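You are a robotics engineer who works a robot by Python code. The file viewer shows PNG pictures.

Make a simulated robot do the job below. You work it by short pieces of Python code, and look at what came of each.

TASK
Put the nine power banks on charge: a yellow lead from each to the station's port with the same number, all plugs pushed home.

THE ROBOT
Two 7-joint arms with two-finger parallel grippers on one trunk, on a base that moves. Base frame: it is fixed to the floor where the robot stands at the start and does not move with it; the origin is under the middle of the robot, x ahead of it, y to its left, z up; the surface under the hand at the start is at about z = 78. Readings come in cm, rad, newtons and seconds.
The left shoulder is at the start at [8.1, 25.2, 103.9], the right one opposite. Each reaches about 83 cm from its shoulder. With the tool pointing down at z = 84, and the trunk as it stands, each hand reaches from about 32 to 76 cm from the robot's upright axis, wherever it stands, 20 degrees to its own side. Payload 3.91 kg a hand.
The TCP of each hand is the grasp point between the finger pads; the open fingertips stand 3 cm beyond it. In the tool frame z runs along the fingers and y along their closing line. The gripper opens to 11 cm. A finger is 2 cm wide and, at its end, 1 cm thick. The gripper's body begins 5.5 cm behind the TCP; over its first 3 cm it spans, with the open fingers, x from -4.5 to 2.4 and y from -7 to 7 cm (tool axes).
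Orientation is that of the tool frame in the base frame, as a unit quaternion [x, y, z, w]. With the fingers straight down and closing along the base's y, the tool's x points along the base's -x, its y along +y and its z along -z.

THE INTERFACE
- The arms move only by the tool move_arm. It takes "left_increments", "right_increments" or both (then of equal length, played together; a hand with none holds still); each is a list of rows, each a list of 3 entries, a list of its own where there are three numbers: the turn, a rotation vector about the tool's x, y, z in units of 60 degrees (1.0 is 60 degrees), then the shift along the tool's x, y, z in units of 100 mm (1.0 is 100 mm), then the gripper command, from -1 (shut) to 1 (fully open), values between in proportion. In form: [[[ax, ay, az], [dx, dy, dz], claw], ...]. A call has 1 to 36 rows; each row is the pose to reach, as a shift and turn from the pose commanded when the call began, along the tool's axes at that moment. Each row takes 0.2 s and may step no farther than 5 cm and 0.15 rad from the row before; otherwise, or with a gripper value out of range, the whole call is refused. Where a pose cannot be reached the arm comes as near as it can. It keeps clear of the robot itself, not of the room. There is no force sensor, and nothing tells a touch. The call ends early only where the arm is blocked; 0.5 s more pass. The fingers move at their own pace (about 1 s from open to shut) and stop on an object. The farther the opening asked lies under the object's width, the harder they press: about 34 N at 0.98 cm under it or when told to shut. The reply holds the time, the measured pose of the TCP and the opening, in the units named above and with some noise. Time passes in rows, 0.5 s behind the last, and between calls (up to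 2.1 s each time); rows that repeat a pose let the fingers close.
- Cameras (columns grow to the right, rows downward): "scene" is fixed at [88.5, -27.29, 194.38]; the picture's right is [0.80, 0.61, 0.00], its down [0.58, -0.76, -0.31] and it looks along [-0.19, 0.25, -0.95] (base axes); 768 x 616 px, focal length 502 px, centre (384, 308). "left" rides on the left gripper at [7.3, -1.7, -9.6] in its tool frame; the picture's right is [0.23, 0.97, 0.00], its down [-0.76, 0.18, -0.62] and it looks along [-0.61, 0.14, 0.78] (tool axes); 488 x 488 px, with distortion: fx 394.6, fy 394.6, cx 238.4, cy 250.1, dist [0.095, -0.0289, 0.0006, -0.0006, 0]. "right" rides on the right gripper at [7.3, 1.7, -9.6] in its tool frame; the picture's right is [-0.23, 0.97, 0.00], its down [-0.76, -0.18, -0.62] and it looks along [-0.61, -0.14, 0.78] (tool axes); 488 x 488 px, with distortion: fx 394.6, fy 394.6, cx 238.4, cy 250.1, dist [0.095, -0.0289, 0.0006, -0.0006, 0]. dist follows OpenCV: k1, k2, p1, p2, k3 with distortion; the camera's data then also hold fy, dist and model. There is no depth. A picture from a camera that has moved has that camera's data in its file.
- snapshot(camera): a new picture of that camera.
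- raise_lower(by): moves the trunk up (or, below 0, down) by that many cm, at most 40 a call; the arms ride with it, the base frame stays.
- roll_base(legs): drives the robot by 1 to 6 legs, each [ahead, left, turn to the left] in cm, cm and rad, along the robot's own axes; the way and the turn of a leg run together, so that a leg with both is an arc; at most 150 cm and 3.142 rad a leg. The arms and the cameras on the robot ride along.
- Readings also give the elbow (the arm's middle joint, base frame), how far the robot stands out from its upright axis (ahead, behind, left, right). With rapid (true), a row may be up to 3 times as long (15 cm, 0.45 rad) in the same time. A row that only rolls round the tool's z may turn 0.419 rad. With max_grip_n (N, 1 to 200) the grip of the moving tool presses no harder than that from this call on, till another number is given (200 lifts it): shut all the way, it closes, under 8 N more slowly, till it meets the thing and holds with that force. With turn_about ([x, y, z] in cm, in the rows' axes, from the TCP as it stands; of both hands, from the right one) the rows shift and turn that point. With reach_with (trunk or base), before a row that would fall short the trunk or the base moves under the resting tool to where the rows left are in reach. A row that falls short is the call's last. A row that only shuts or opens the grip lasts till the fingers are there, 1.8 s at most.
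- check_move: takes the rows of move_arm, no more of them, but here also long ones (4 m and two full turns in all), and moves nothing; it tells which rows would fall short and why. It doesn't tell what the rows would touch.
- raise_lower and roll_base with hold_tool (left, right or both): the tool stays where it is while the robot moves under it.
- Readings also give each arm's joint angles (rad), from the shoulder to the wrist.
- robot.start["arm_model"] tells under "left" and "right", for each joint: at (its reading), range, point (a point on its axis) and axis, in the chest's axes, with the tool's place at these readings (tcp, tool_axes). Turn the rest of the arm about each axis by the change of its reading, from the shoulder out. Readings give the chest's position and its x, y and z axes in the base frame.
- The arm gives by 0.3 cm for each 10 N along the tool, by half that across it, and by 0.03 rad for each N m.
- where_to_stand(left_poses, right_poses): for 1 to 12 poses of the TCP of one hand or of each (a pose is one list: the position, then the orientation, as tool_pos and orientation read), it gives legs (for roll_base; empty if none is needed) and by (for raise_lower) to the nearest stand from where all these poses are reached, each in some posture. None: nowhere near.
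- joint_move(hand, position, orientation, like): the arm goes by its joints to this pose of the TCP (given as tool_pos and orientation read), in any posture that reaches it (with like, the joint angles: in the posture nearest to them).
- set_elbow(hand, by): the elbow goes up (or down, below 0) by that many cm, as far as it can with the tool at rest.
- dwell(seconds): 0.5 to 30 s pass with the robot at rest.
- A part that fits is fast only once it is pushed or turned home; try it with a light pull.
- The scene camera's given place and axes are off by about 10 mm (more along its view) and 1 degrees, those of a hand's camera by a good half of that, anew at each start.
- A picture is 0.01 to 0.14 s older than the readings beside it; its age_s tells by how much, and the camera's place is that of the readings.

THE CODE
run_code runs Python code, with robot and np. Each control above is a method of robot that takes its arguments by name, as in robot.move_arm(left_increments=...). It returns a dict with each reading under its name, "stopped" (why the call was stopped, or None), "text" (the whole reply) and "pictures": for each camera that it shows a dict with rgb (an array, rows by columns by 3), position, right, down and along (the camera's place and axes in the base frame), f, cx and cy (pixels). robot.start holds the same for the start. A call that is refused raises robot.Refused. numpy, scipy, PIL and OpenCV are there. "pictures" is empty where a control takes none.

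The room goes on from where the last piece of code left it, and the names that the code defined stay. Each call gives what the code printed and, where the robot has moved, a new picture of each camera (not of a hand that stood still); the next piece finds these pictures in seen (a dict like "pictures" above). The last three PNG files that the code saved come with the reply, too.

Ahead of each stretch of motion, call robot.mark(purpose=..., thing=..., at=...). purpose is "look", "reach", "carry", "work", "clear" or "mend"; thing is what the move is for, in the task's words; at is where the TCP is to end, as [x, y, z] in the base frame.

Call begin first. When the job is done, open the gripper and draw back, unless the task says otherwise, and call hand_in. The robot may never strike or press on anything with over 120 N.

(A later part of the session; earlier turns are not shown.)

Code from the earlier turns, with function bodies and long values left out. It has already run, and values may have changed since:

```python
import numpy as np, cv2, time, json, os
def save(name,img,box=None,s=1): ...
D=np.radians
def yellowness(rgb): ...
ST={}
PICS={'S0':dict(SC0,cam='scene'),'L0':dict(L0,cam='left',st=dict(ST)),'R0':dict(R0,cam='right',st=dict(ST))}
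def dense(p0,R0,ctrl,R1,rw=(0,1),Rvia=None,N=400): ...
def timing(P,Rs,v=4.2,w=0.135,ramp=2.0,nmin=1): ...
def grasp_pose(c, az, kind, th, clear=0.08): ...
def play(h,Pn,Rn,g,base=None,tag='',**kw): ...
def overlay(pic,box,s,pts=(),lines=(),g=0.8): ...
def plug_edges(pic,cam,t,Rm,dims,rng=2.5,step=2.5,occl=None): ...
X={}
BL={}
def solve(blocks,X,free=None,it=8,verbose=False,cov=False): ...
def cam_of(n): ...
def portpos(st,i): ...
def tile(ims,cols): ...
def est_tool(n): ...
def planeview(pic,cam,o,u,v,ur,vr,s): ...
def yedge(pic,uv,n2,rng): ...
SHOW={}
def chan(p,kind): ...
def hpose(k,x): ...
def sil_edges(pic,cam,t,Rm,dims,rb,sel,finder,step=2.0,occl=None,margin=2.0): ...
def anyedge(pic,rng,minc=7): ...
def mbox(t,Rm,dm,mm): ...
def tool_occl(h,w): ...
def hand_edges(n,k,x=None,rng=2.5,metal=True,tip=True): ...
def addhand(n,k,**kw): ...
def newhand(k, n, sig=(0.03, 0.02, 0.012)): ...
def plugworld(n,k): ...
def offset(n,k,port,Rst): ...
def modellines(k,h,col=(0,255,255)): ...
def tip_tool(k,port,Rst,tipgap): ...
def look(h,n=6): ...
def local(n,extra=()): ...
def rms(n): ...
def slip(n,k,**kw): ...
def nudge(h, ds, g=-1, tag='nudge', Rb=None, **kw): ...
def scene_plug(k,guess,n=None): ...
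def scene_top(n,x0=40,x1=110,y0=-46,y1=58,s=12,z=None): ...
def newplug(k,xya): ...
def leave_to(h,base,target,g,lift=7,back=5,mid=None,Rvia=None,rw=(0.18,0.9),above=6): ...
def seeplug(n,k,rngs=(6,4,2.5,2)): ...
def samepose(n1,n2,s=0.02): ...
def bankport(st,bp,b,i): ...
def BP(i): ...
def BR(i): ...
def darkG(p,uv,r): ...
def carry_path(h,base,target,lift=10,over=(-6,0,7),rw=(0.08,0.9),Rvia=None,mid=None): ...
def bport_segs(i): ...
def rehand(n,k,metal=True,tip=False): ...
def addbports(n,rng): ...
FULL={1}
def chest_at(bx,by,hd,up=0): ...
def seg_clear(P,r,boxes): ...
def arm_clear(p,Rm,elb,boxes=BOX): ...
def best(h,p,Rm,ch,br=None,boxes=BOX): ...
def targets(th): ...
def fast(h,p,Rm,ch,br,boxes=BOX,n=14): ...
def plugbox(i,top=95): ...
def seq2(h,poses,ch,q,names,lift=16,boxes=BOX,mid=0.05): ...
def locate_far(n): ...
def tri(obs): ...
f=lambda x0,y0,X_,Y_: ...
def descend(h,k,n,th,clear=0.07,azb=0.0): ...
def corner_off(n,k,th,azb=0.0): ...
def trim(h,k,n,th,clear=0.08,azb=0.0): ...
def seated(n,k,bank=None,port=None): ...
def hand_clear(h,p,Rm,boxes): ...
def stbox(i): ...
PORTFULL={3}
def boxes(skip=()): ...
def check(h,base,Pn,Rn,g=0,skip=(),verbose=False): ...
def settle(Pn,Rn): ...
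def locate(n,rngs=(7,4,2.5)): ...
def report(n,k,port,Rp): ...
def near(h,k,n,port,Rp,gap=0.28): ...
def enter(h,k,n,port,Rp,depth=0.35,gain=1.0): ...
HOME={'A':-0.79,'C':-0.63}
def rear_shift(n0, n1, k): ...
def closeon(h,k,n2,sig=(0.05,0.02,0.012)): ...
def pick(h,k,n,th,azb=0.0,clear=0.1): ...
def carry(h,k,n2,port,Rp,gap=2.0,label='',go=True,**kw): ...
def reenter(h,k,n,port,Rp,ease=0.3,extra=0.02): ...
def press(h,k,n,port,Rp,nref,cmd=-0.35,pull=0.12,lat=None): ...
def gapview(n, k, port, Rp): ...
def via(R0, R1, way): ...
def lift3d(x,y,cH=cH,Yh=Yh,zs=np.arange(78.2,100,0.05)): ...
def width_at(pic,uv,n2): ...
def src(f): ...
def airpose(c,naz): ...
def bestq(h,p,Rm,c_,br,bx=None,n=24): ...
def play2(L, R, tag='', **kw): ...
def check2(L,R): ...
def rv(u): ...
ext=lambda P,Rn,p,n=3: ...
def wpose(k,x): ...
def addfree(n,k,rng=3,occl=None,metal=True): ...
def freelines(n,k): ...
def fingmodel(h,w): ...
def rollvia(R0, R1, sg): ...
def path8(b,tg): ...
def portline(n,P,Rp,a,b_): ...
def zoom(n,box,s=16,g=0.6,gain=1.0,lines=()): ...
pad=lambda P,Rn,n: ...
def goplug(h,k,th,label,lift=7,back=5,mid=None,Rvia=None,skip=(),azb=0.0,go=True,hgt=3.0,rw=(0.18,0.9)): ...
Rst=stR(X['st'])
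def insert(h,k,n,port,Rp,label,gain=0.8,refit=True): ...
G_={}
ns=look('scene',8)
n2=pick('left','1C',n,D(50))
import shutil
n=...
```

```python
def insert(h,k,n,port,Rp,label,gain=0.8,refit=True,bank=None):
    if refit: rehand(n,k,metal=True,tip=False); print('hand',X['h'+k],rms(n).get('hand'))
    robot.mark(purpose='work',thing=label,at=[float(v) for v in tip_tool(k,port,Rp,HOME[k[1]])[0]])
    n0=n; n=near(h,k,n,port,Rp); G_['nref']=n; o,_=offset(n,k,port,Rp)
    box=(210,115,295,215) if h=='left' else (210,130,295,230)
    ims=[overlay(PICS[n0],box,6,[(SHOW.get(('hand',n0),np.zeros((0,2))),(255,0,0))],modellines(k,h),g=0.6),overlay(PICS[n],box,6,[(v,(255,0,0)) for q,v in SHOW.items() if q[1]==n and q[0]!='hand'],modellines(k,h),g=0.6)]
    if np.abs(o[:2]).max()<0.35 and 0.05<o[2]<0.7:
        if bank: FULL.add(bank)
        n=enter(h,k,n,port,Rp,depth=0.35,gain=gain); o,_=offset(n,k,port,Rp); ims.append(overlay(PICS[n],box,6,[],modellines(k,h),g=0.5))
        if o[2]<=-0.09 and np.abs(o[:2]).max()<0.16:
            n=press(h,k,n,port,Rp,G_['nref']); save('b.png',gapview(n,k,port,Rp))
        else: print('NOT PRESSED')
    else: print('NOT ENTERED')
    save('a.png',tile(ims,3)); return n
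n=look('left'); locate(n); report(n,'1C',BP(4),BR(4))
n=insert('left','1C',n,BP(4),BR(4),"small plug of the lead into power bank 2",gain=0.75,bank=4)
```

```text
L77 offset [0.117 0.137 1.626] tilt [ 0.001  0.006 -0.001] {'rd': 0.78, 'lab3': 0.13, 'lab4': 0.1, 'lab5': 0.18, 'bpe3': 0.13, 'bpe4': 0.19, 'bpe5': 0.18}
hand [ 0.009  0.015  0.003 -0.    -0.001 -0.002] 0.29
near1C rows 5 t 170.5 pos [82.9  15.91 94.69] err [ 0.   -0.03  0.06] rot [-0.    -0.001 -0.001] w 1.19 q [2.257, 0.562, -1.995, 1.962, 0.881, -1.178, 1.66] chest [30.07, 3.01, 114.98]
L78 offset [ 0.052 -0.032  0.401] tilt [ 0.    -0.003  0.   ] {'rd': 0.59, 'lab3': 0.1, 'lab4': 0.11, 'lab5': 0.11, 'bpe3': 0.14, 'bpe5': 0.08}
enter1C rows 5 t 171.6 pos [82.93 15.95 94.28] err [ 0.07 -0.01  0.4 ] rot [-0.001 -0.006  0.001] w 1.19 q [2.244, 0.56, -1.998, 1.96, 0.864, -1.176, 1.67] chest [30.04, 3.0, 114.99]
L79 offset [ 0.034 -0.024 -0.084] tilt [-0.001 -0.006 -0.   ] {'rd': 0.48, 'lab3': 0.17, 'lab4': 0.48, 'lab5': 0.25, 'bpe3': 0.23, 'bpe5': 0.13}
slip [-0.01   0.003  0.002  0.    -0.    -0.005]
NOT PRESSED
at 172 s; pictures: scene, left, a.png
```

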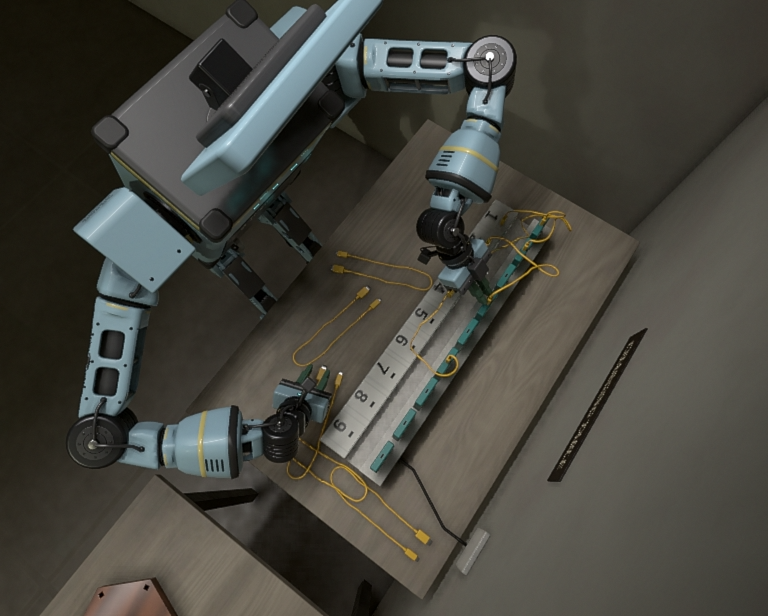

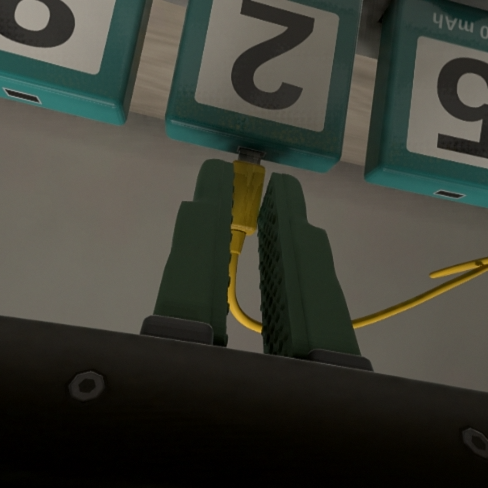

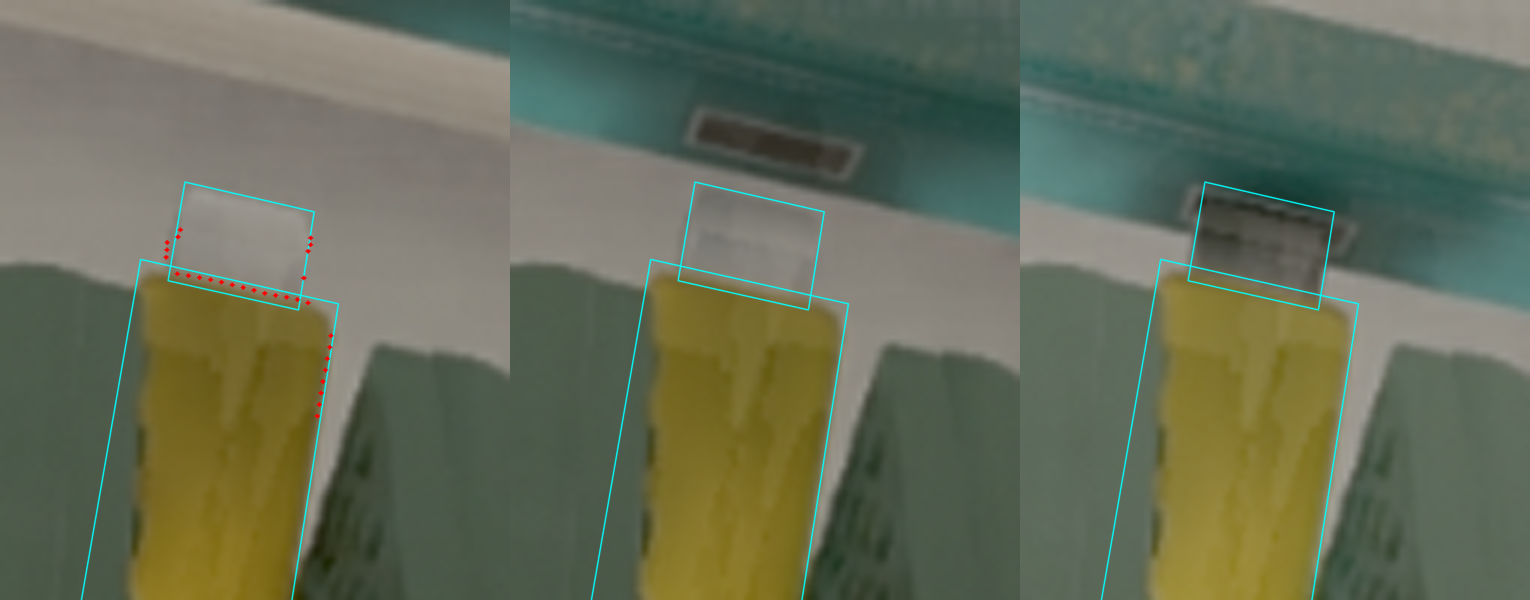

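```python
n=press('left','1C',n,BP(4),BR(4),G_['nref'])
save('b.png',tile([gapview(n,'1C',BP(4),BR(4)),gapview('L25','2C',BP(1),BR(1)),gapview('L36','9C',BP(6),BR(6))],3))
```

```text
press1C rows 7 t 173.3 pos [82.8  15.82 93.8 ] err [-0.03 -0.16  0.08] rot [-0.001  0.001  0.001] w 1.19 q [2.246, 0.557, -2.011, 1.96, 0.864, -1.169, 1.677] chest [30.08, 2.99, 114.97]
L80 offset [-0.06  -0.021 -0.529] tilt [-0.001 -0.    -0.001] {'rd': 0.66, 'lab3': 0.2, 'lab4': 1.59, 'lab5': 0.16, 'bpe3': 0.25, 'bpe5': 0.14}
slip (np.float64(0.0), np.float64(1.0)) DEPTH 0.53 of 0.63
at 173 s; pictures: scene, left, a.png, b.png
```

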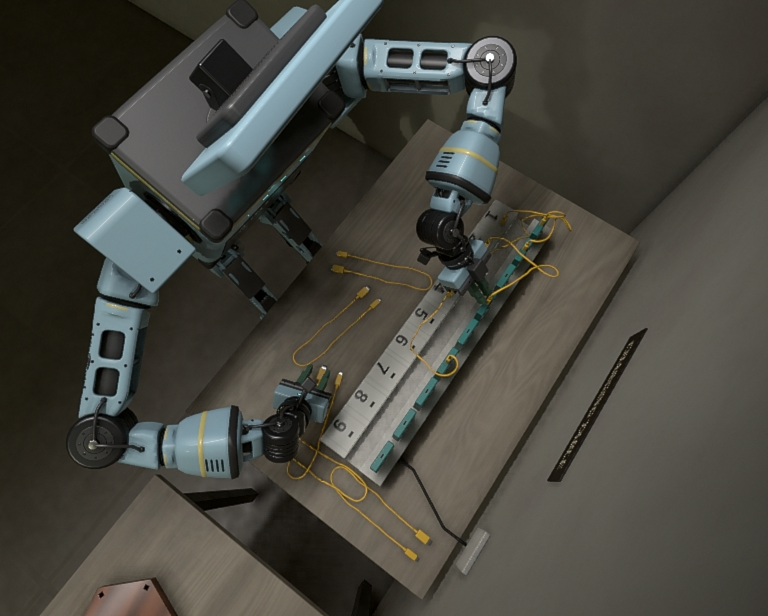

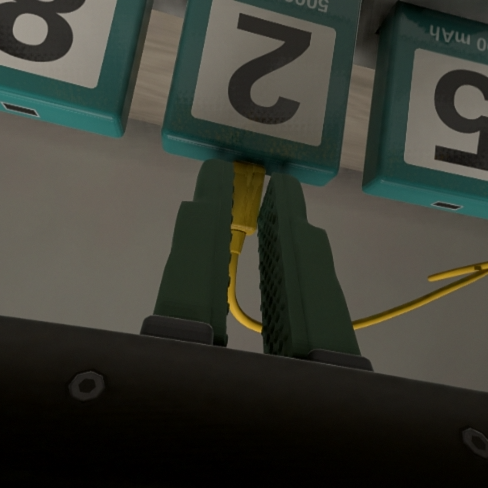

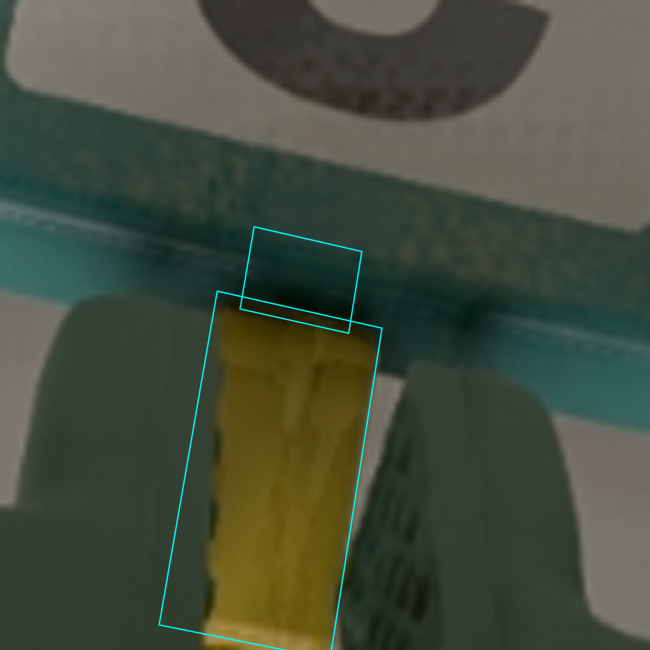

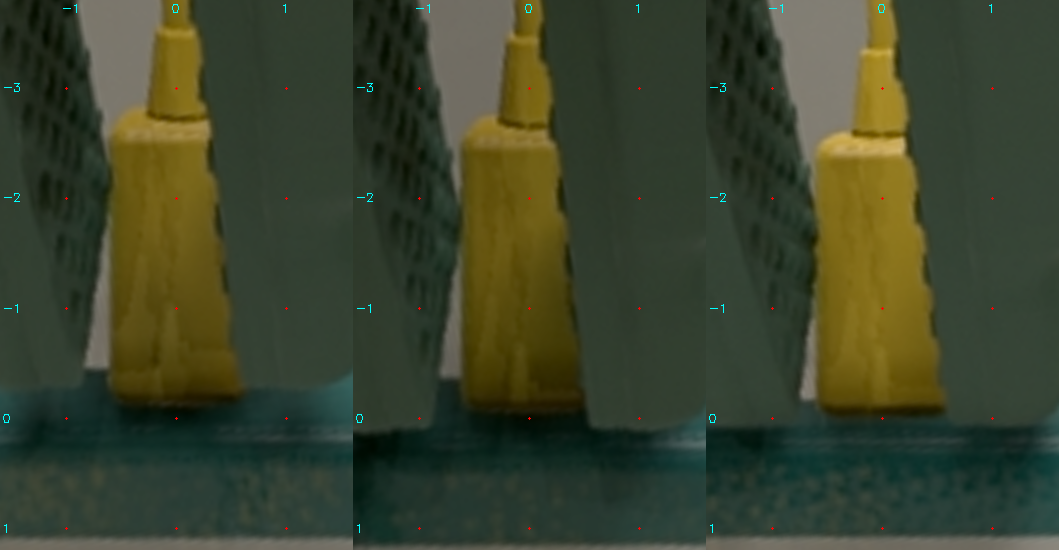

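```python
def ownlabel(n,k,i):
    Y=dict(X); x0=X['c'+n].copy()
    solve([BL['lab%d'%i,n],(['c'+n],lambda x:(x-x0)/[.15,.1,.1,.01,.01,.01],0)],Y,free={'c'+n})
    keepx=X['c'+n]; X['c'+n]=Y['c'+n]; o=offset(n,k,BP(i),BR(i)); r=rms(n)['lab%d'%i]; X['c'+n]=keepx
    return o[0].round(3),o[1].round(3),r
for m,k,i in[('L79','1C',4),('L80','1C',4),('L25','2C',1),('L36','9C',6),('L45','8C',2)]: print(m,ownlabel(m,k,i),offset(m,k,BP(i),BR(i))[0])
def bankview(n,i): return planeview(PICS[n],cam_of(n),BP(i)-BR(i)[:,0]*0.35,-BR(i)[:,1],np.array([0,0,-1.]),(-2.0,2.0),(-1.2,1.6),130)
def zoomc(n):
    p=dict(PICS[n]); return zoom(n,(225,140,275,185),11,0.6,1.8)
save('a.png',tile([zoomc(m) for m in('L80','L25','L45')],3))
```

```text
L79 (array([ 0.015, -0.028, -0.101]), array([-0.001, -0.007, -0.001]), 0.1) [ 0.034 -0.024 -0.084]
L80 (array([ 0.002, -0.008, -0.673]), array([-0.001,  0.002, -0.001]), 0.1) [-0.06  -0.021 -0.529]
L25 (array([ 0.084, -0.013, -0.71 ]), array([ 0.   ,  0.009, -0.001]), 0.09) [-0.007 -0.003 -0.62 ]
L36 (array([-0.033, -0.009, -0.671]), array([ 0.001, -0.003, -0.004]), 0.09) [ 0.001 -0.004 -0.658]
L45 (array([-0.069, -0.035, -0.607]), array([ 0.   , -0.007, -0.002]), 0.07) [-0.056 -0.032 -0.596]
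at 173 s; pictures: a.png
```

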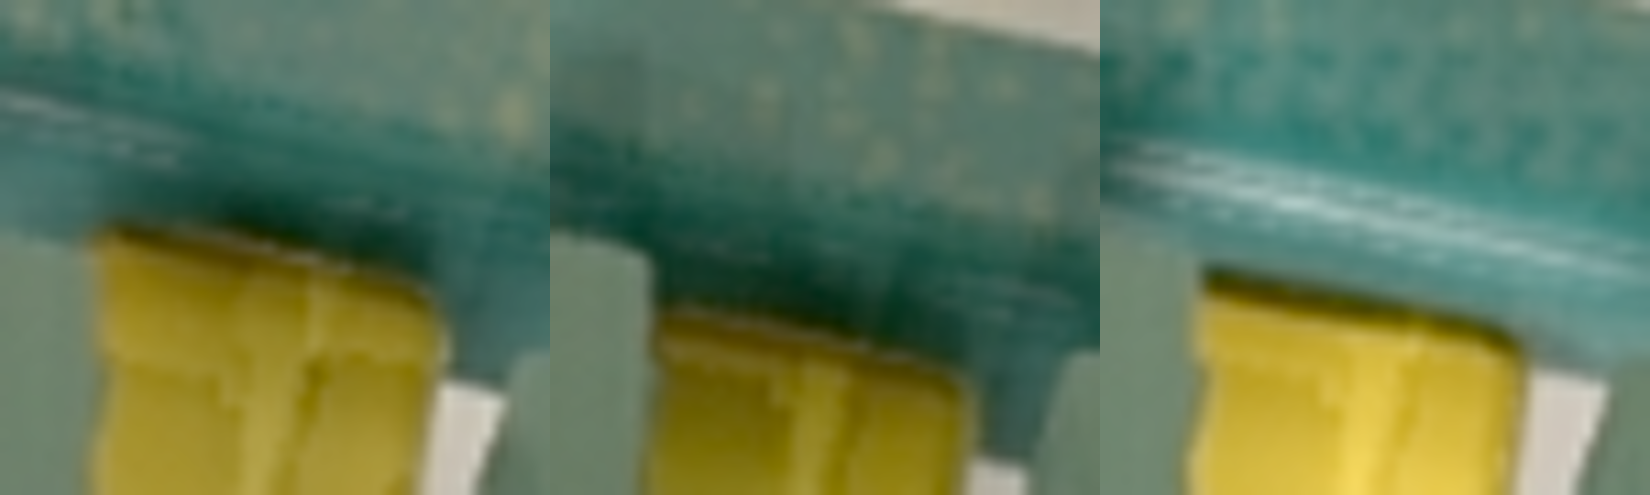

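```python
for key in [q for q in BL if q[0] in('lab4',) and q[1] in('L79','L80')]: del BL[key]
ns=look('scene',8); save('a.png',scene_top(ns,44,100,-42,46,16))
cS=cam_of('S0')
for m in('R7','R11'):
    c=cam_of(m); Y=yellowness(PICS[m]['rgb']); print(m,c['position'])
    for xy in[(76.3,14),(75.5,10),(75,7)]: print(xy,lift3d(xy[0],xy[1],c,Y))
```

```text
R7 [63.218 16.64  90.008]
(76.3, 14) [[77.6, 9.9, 90.3]]
(75.5, 10) [[76.9, 6.2, 90.5]]
(75, 7) []
R11 [62.949 16.689 87.388]
(76.3, 14) []
(75.5, 10) []
(75, 7) []
at 173 s; pictures: a.png
```

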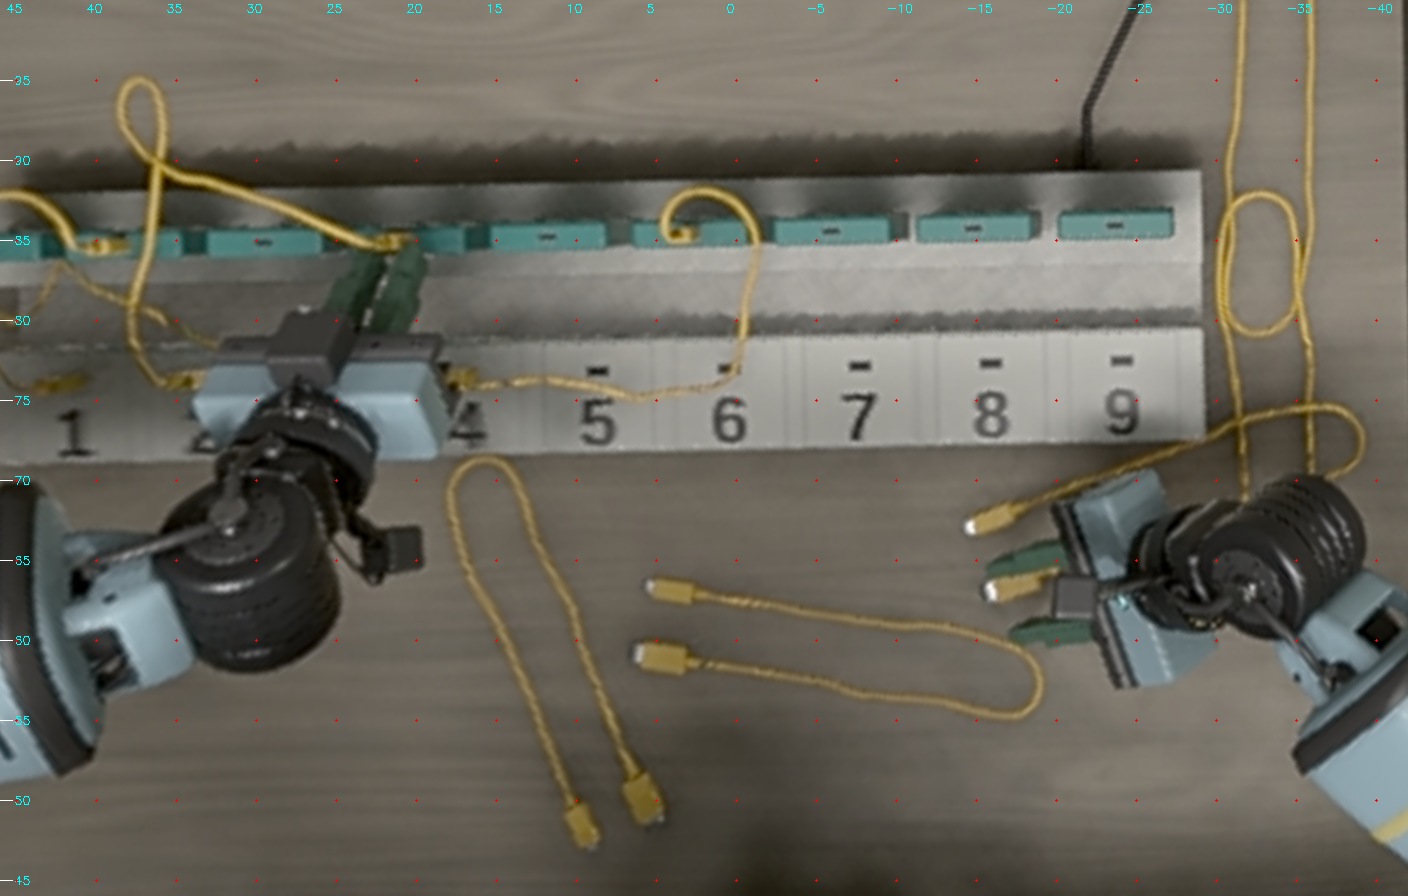

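```python
def take(h,k,th,label,**kw):
    n=look(h); seeplug(n,k,rngs=(9,6,4,2.5,2))
    return n
if goplug('left','3A',D(50),"large plug of the lead for power bank 5",lift=4,skip=[('B',4)]):
    n=look('left'); seeplug(n,'3A'); save('a.png',overlay(PICS[n],(160,110,320,310),5,[(SHOW['plug',n],(255,0,0))]))
    if rms(n)['plug']<1.0: n2=pick('left','3A',n,D(50))
```

```text
rows 17 sim err 0.00 margins [0.68 0.93 0.57 0.37 0.8  0.64 1.21] end q [ 1.67  0.53 -1.72  1.95  2.04 -1.2   1.64] elbow [ 60.  42. 103.]
 clear arm 9.4 (row 16) hand 5.8 (row 16) tips [0, 0, 3, 6, 7, 8, 9, 10, 11, 11, 10, 9, 8, 7, 5, 3, 2]
  every row is in reach
pre3A rows 17 t 177.4 pos [51.97  6.88 83.76] err [-0.1   0.09 -0.13] rot [-0.001 -0.001  0.005] w 2.98 q [1.747, 0.522, -1.812, 1.96, 2.093, -1.133, 1.611] chest [30.18, 3.09, 114.96]
L81 3A [50.151  5.96 ] az 203.1 75 {'rd': 0.67, 'plug': 0.41}
down3A rows 6 t 178.7 pos [52.25  6.78 81.37] err [0.18 0.   0.38] rot [-0.002 -0.001  0.002] w 2.98 q [1.703, 0.503, -1.827, 1.904, 2.066, -1.133, 1.564] chest [30.18, 3.09, 114.95]
L82 3A [50.152  5.961] az 203.3 88 {'rd': 0.7, 'plug': 0.32}
corner off (along, across, up) [-0.068  0.107  0.417] rot [-0.001 -0.002 -0.002] elbow [61.11, 41.55, 103.24]
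trim3A rows 3 t 179.5 pos [52.13  6.75 81.03] err [ 0.16 -0.1   0.33] rot [-0.002 -0.001  0.002] w 2.98 q [1.695, 0.499, -1.831, 1.897, 2.059, -1.127, 1.562] chest [30.18, 3.09, 114.95]
L83 3A [50.162  5.966] az 203.2 91 {'rd': 0.78, 'plug': 0.32}
corner off [ 0.055  0.081 -0.031]
shut3A t 180.0 w 1.55 [52.13, 6.75, 81.03]
raw in-hand [-0.44   0.08   3.022] [-0.001 -0.     0.001]
in hand [ 0.024  0.009  0.004 -0.001  0.005 -0.003] [-0.421 -0.009  3.038] {'hand': 0.28}
at 180 s; pictures: scene, left, a.png
```

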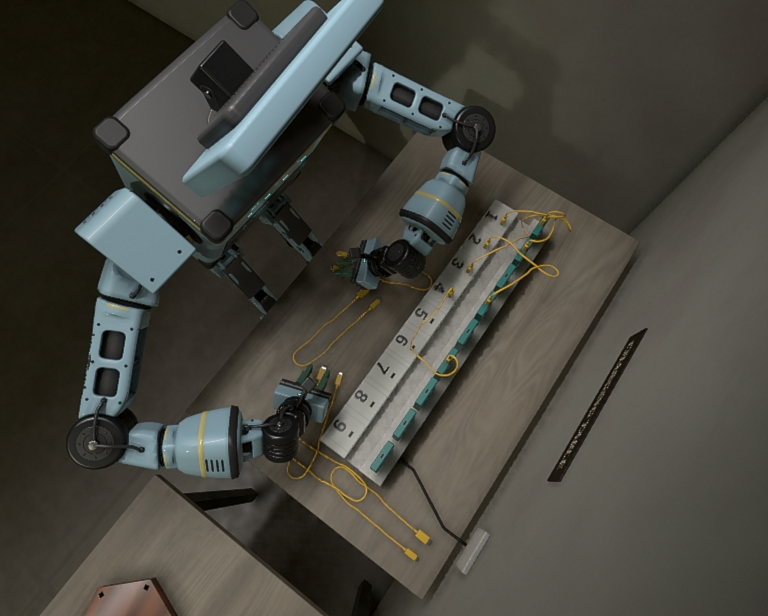

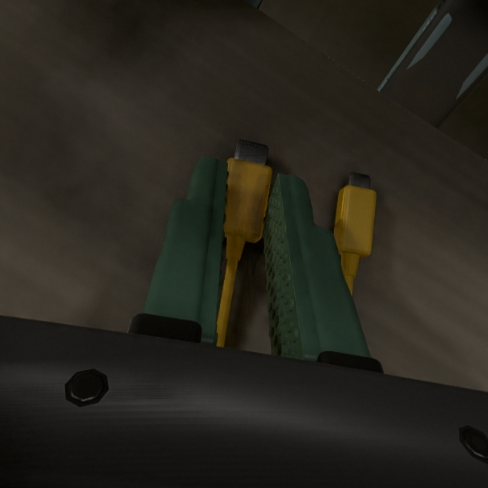

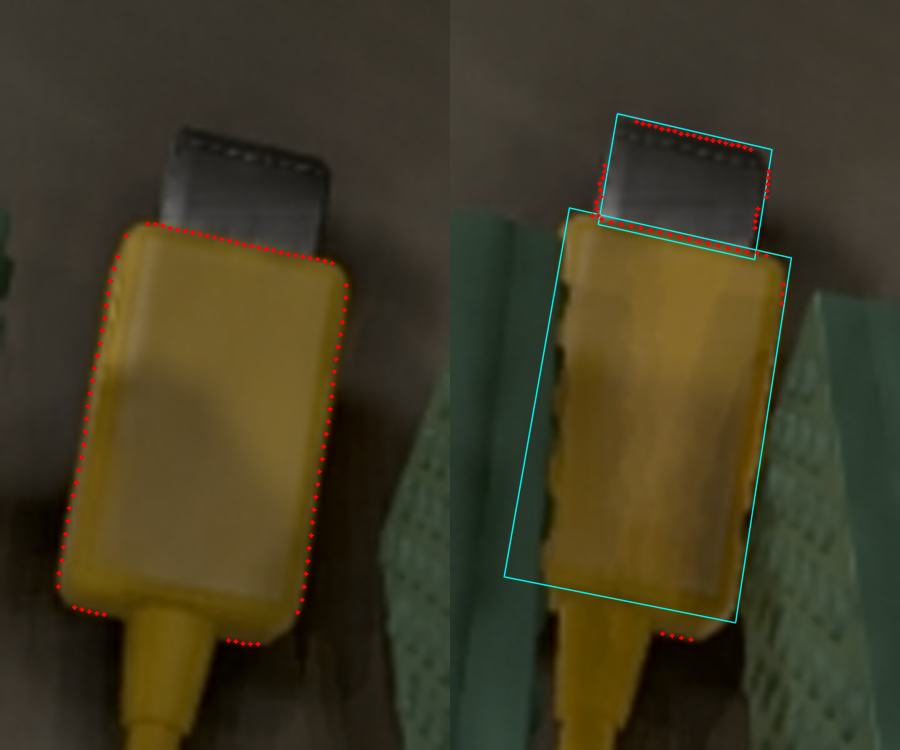

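```python
def carry2(h,k,n2,port,Rp,ctrl,label,gap=2.0,rw=(0.08,0.72),Rvia=None,go=True,v=4.2):
    b=est_tool(n2); tg=tip_tool(k,port,Rp,gap)
    Pn,Rn=settle(*timing(*dense(b[0],b[1],ctrl(b[0],tg[0]),tg[1],rw,Rvia(b[1],tg[1]) if Rvia else None),v=v)); ok=check(h,b,Pn,Rn,-1)
    t,Rm=hpose(k,X['h'+k]); tip=t+Rm[:,0]*(X['d'+k[1]][0]/2+X['m'+k[1]][0]); print('tip path',np.round([p+R_@tip for p,R_ in zip(Pn,Rn)],1)[-9:].tolist())
    if not(ok and go): print('not moved'); return None
    robot.mark(purpose='carry',thing=label,at=[float(v) for v in tg[0]-[0,0,gap+0.7]])
    play(h,Pn,Rn,-1,base=b,tag='carry'+k)
    n=look(h); print(locate(n)); print('slip',slip(n,k,metal=False)); report(n,k,port,Rp)
    save('a.png',overlay(PICS[n],(100,40,400,340),3.5,[(v,(255,0,0)) for q,v in SHOW.items() if q[1]==n and q[0]!='hand'],modellines(k,h)))
    return n
low=lambda b,t:[b+[0,0,11],t+[-14,0,5],t+[-7,0,0.3],t+[-3,0,0],t]
P5=portpos(X['st'],5)
n=carry2('left','3A','L83',P5,Rst,low,"large plug of the lead for power bank 5 to port 5",gap=1.7)
```

```text
rows 18 sim err 0.00 margins [0.81 0.68 0.51 0.29 0.77 0.55 0.86] end q [ 2.1   0.31 -2.03  2.04  0.73 -1.37  1.99] elbow [ 65.  36. 115.]
 clear arm 7.9 (row 0) hand 3.7 (row 0) tips [0, 3, 5, 6, 7, 7, 7, 7, 7, 6, 6, 6, 4, 2, 2, 1, 1, 1]
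  every row is in reach
tip path [[62.2, 7.1, 84.9], [64.1, 7.3, 84.7], [66.0, 7.5, 84.5], [68.0, 7.6, 84.3], [70.2, 7.7, 84.1], [73.2, 7.8, 83.6], [76.1, 7.8, 83.2], [77.1, 7.8, 83.2], [77.1, 7.8, 83.2]]
carry3A rows 18 t 183.8 pos [74.82  7.75 87.51] err [-0.01 -0.04  0.06] rot [ 0.003 -0.001 -0.   ] w 1.55 q [2.222, 0.25, -2.147, 2.042, 0.78, -1.281, 2.091] chest [30.3, 3.0, 114.76]
([57, 84, 27, 12, 8, 57], [0])
slip [ 0.006  0.023 -0.005  0.     0.001 -0.001]
L85 offset [ 0.068 -0.078  1.706] tilt [ 0.003 -0.002 -0.003] {'rd': 0.73, 'pedge': 0.29, 'cell': 0.6, 'lab3': 0.14, 'lab4': 0.27, 'lab5': 0.32, 'lab6': 0.25}
at 184 s; pictures: scene, left, a.png
```

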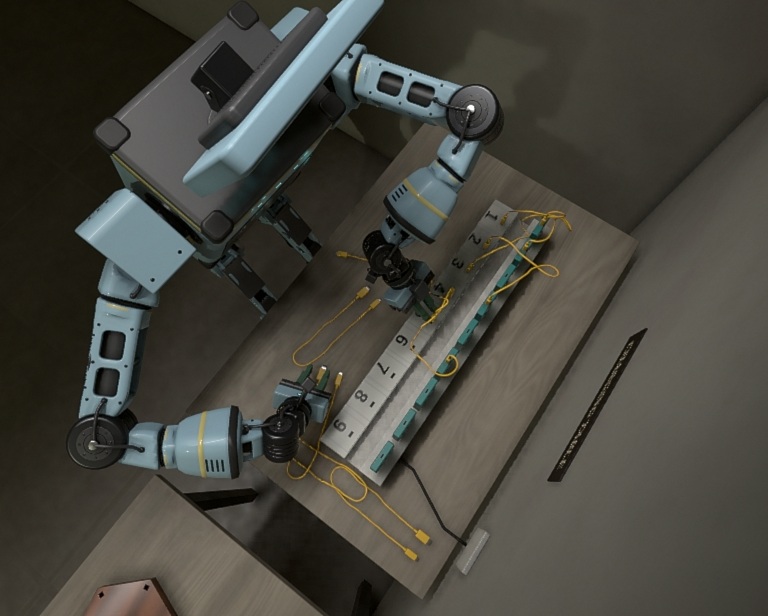

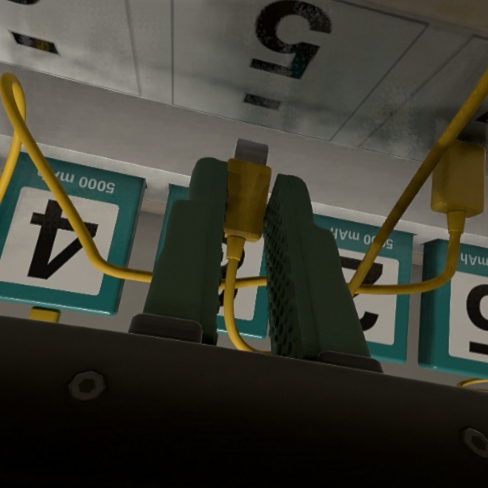

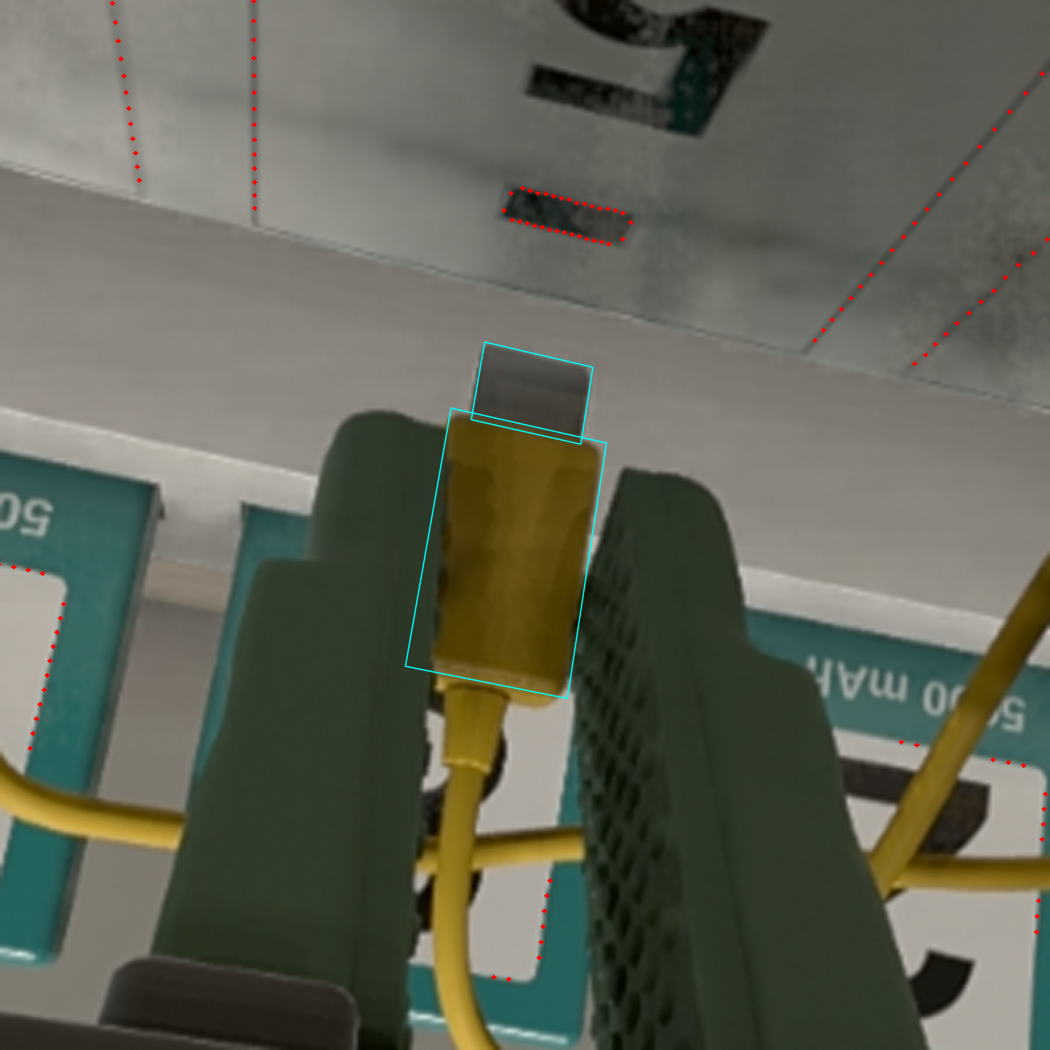

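```python
n=insert('left','3A',n,P5,Rst,"large plug of the lead for power bank 5 into port 5")
```

```text
hand [ 0.028  0.01  -0.001 -0.001  0.002 -0.003] 0.25
near3A rows 5 t 184.9 pos [74.82  7.89 86.13] err [-0.   0.1  0.1] rot [0.002 0.002 0.   ] w 1.55 q [2.19, 0.237, -2.173, 2.026, 0.745, -1.271, 2.112] chest [30.32, 3.01, 114.97]
L86 offset [-0.024  0.039  0.332] tilt [ 0.002  0.002 -0.002] {'rd': 0.88, 'pedge': 0.56, 'cell': 0.65, 'lab3': 0.14, 'lab4': 0.2, 'lab5': 0.16, 'lab6': 0.32}
enter3A rows 5 t 186.2 pos [74.68  7.74 85.58] err [-0.16 -0.02  0.23] rot [-0.002  0.002 -0.001] w 1.55 q [2.176, 0.236, -2.175, 2.018, 0.731, -1.272, 2.117] chest [30.27, 3.01, 114.98]
L87 offset [-0.017 -0.038 -0.106] tilt [ 0.002 -0.002 -0.003] {'rd': 1.22, 'pedge': 1.13, 'cell': 0.65, 'lab3': 0.27, 'lab5': 0.3, 'lab6': 0.39}
slip [ 0.032  0.011  0.006  0.001 -0.001 -0.006]
press3A rows 7 t 187.9 pos [74.71  7.84 84.9 ] err [-0.14  0.06 -0.13] rot [-0.006  0.004 -0.001] w 1.55 q [2.183, 0.232, -2.183, 2.019, 0.731, -1.264, 2.128] chest [30.34, 2.95, 114.55]
L88 offset [-0.058 -0.019 -0.76 ] tilt [-0.004  0.004 -0.   ] {'rd': 0.78, 'pedge': 0.7, 'cell': 0.66, 'lab3': 0.35, 'lab5': 0.2, 'lab6': 0.33}
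slip (np.float64(0.0), np.float64(0.84)) DEPTH 0.76 of 0.79
at 188 s; pictures: scene, left, b.png, a.png
```

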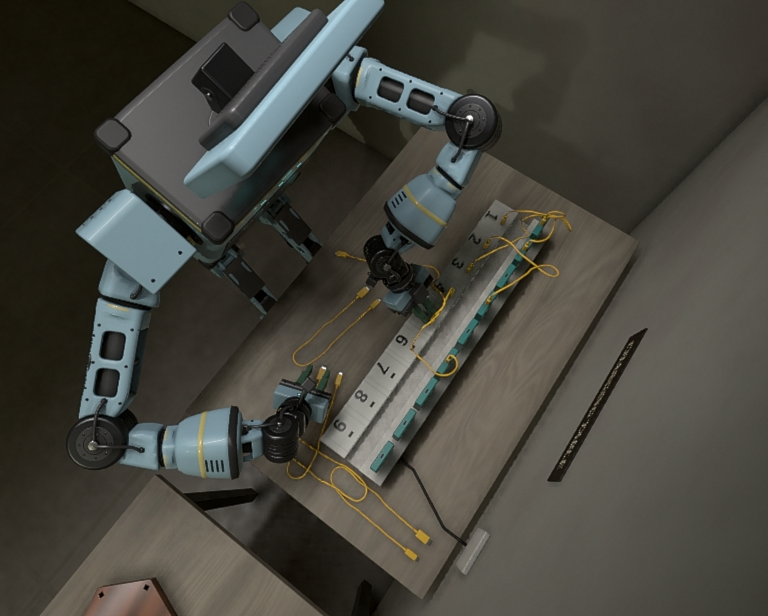

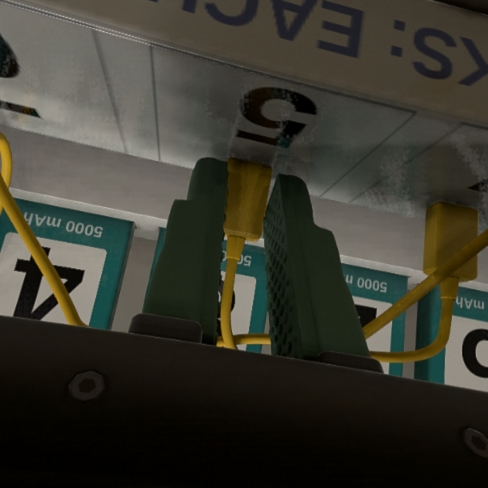

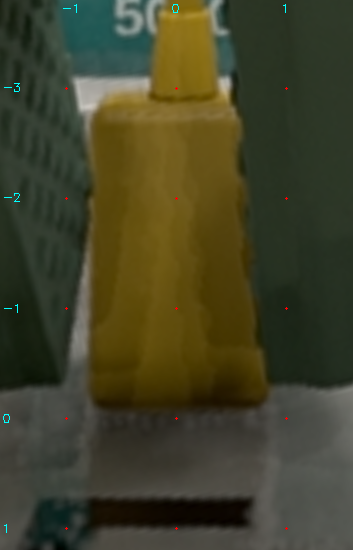

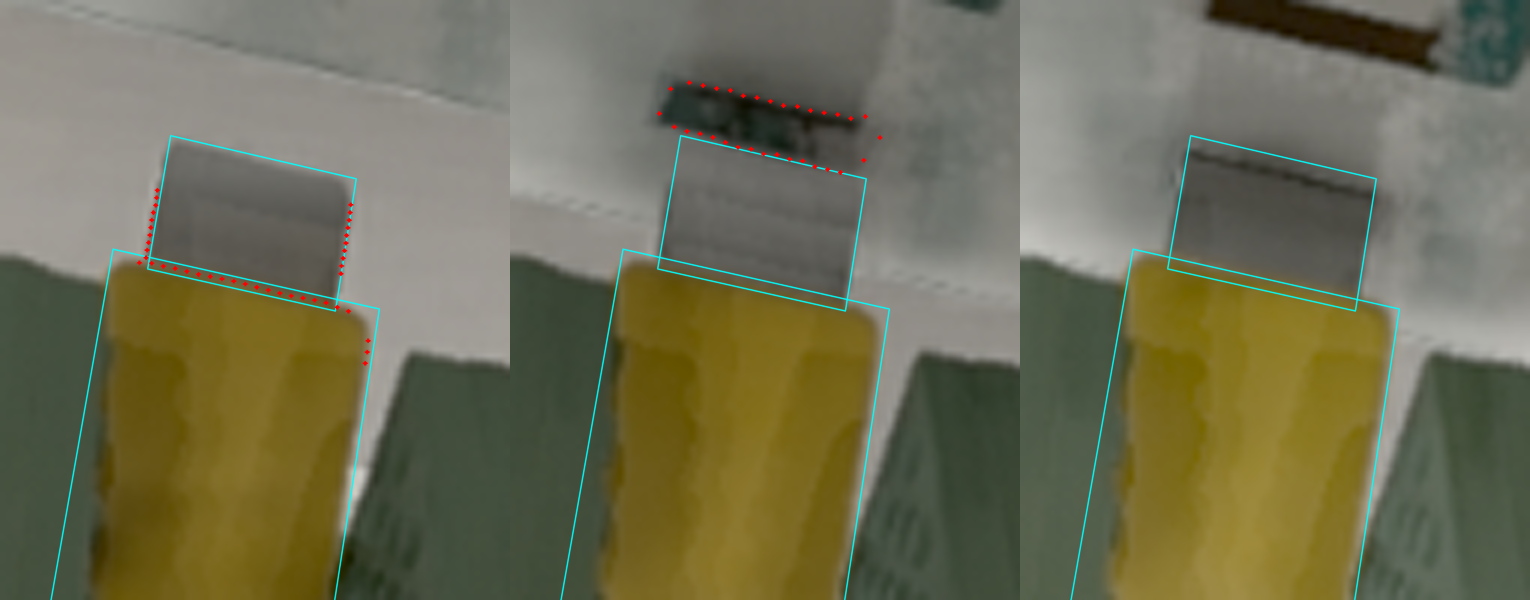

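```python
PORTFULL.add(5); seated(n,'3A',port=5)
ns=look('scene',8); save('a.png',scene_top(ns,42,92,-8,36,24)); print(X['p3C'][:2],np.degrees(X['p3C'][2]))
```

```text
[48.419  9.752] 203.8558631970922
at 188 s; pictures: a.png
```

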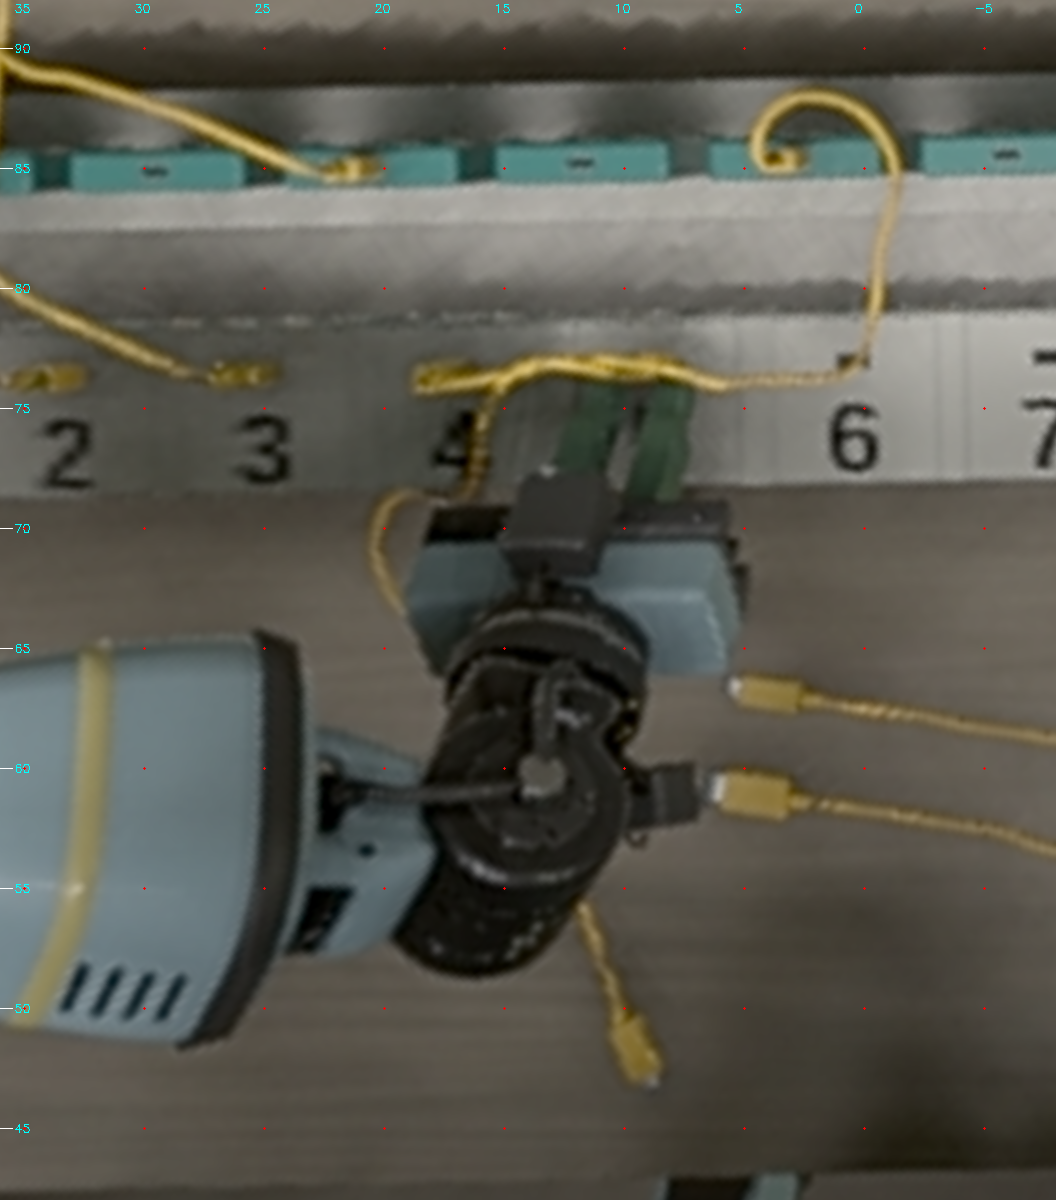

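```python
newplug('3C',X['p3C'].copy())
if goplug('left','3C',D(50),"small plug of the lead for power bank 5",lift=4,skip=[('P',5)]):
    n=look('left'); seeplug(n,'3C'); save('a.png',overlay(PICS[n],(160,110,320,310),5,[(SHOW['plug',n],(255,0,0))]))
    if rms(n)['plug']<1.0: n2=pick('left','3C',n,D(50),clear=0.08)
```

```text
rows 17 sim err 0.00 margins [0.75 0.64 0.4  0.25 0.82 0.62 0.88] end q [ 1.69  0.66 -1.76  2.08  2.03 -1.18  1.63] elbow [ 59.  46. 104.]
 clear arm 10.5 (row 16) hand 5.8 (row 16) tips [0, 0, 2, 3, 4, 7, 7, 7, 7, 7, 7, 7, 7, 6, 5, 3, 2]
  every row is in reach
pre3C rows 17 t 192.0 pos [50.19 10.52 84.16] err [-0.09 -0.06  0.27] rot [-0.004  0.003  0.001] w 2.55 q [1.787, 0.637, -1.88, 2.072, 2.094, -1.096, 1.576] chest [30.13, 2.98, 114.95]
L89 3C [48.206  9.639] az 201.2 57 {'rd': 0.46, 'plug': 0.36}
down3C rows 6 t 193.5 pos [50.24 10.46 80.84] err [ 0.13  0.08 -0.13] rot [-0.005  0.003  0.   ] w 2.55 q [1.726, 0.597, -1.902, 1.993, 2.056, -1.11, 1.504] chest [30.13, 2.99, 114.95]
L90 3C [48.211  9.64 ] az 201.3 73 {'rd': 1.0, 'plug': 0.45}
corner off (along, across, up) [ 0.001 -0.073 -0.056] rot [-0.004  0.003  0.   ] elbow [59.86, 44.39, 104.03]
shut3C t 194.1 w 1.19 [50.23, 10.46, 80.87]
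raw in-hand [-0.451 -0.074  3.041] [-0.002  0.    -0.   ]
in hand [ 0.028  0.002  0.004  0.001  0.002 -0.003] [-0.43  -0.002  3.06 ] {'hand': 0.36}
at 194 s; pictures: scene, left, a.png
```

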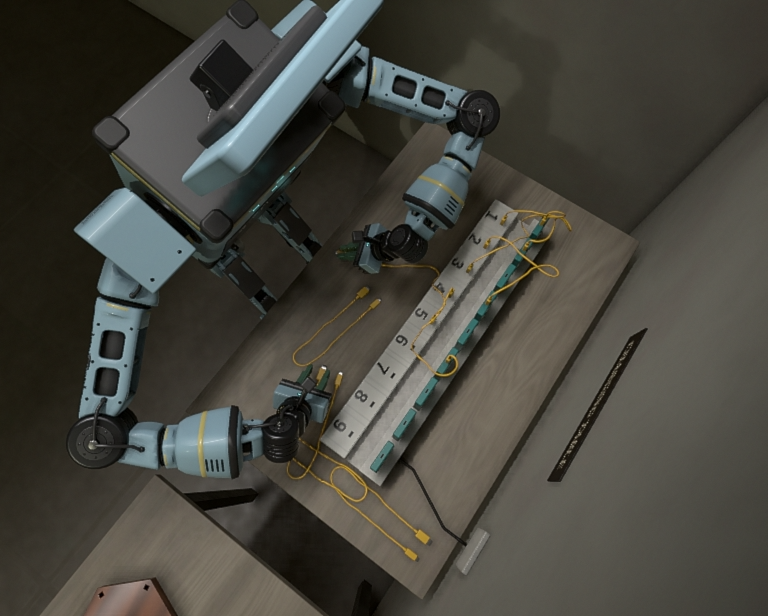

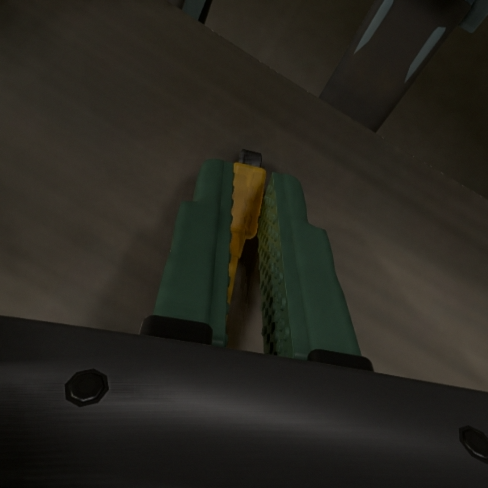

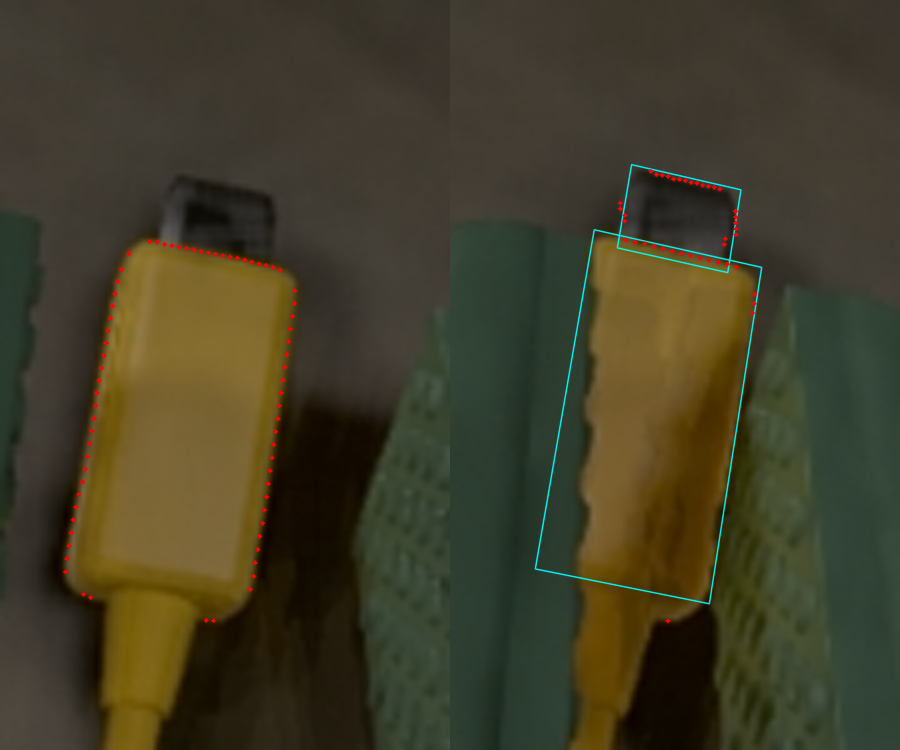

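```python
lowB=lambda b,t:[b+[0,0,14],t+[-20,0,5],t+[-8,0,1],t+[-3,0,0],t]
n=carry2('left','3C',n2,BP(3),BR(3),lowB,"small plug of the lead to power bank 5",gap=1.8,rw=(0.08,0.8))
```

```text
rows 18 sim err 0.00 margins [0.75 1.   0.68 0.3  0.74 0.58 1.39] end q [ 2.1   0.84 -1.76  2.02  0.86 -1.22  1.38] elbow [ 57.  51. 115.]
 clear arm 8.6 (row 0) hand 3.7 (row 0) tips [0, 3, 7, 10, 11, 13, 13, 14, 13, 11, 9, 8, 6, 6, 3, 1, 1, 1]
  every row is in reach
tip path [[67.0, 20.9, 92.6], [69.7, 21.8, 92.7], [72.5, 22.5, 92.7], [75.2, 23.1, 92.6], [78.1, 23.6, 92.6], [81.3, 23.9, 92.4], [84.3, 24.0, 92.0], [85.3, 24.0, 92.0], [85.3, 24.0, 92.0]]
carry3C rows 18 t 197.9 pos [83.02 24.   96.28] err [0.03 0.06 0.3 ] rot [ 0.    -0.004 -0.008] w 1.19 q [2.224, 0.817, -1.911, 2.025, 0.888, -1.155, 1.442] chest [30.29, 3.05, 114.98]
([27, 29], [21])
slip [-0.002  0.036  0.002  0.    -0.    -0.002]
L92 offset [ 0.128 -0.135  2.128] tilt [ 0.002 -0.006 -0.007] {'rd': 1.12, 'lab2': 0.16, 'lab3': 0.16, 'bpe3': 0.17}
at 198 s; pictures: scene, left, a.png
```

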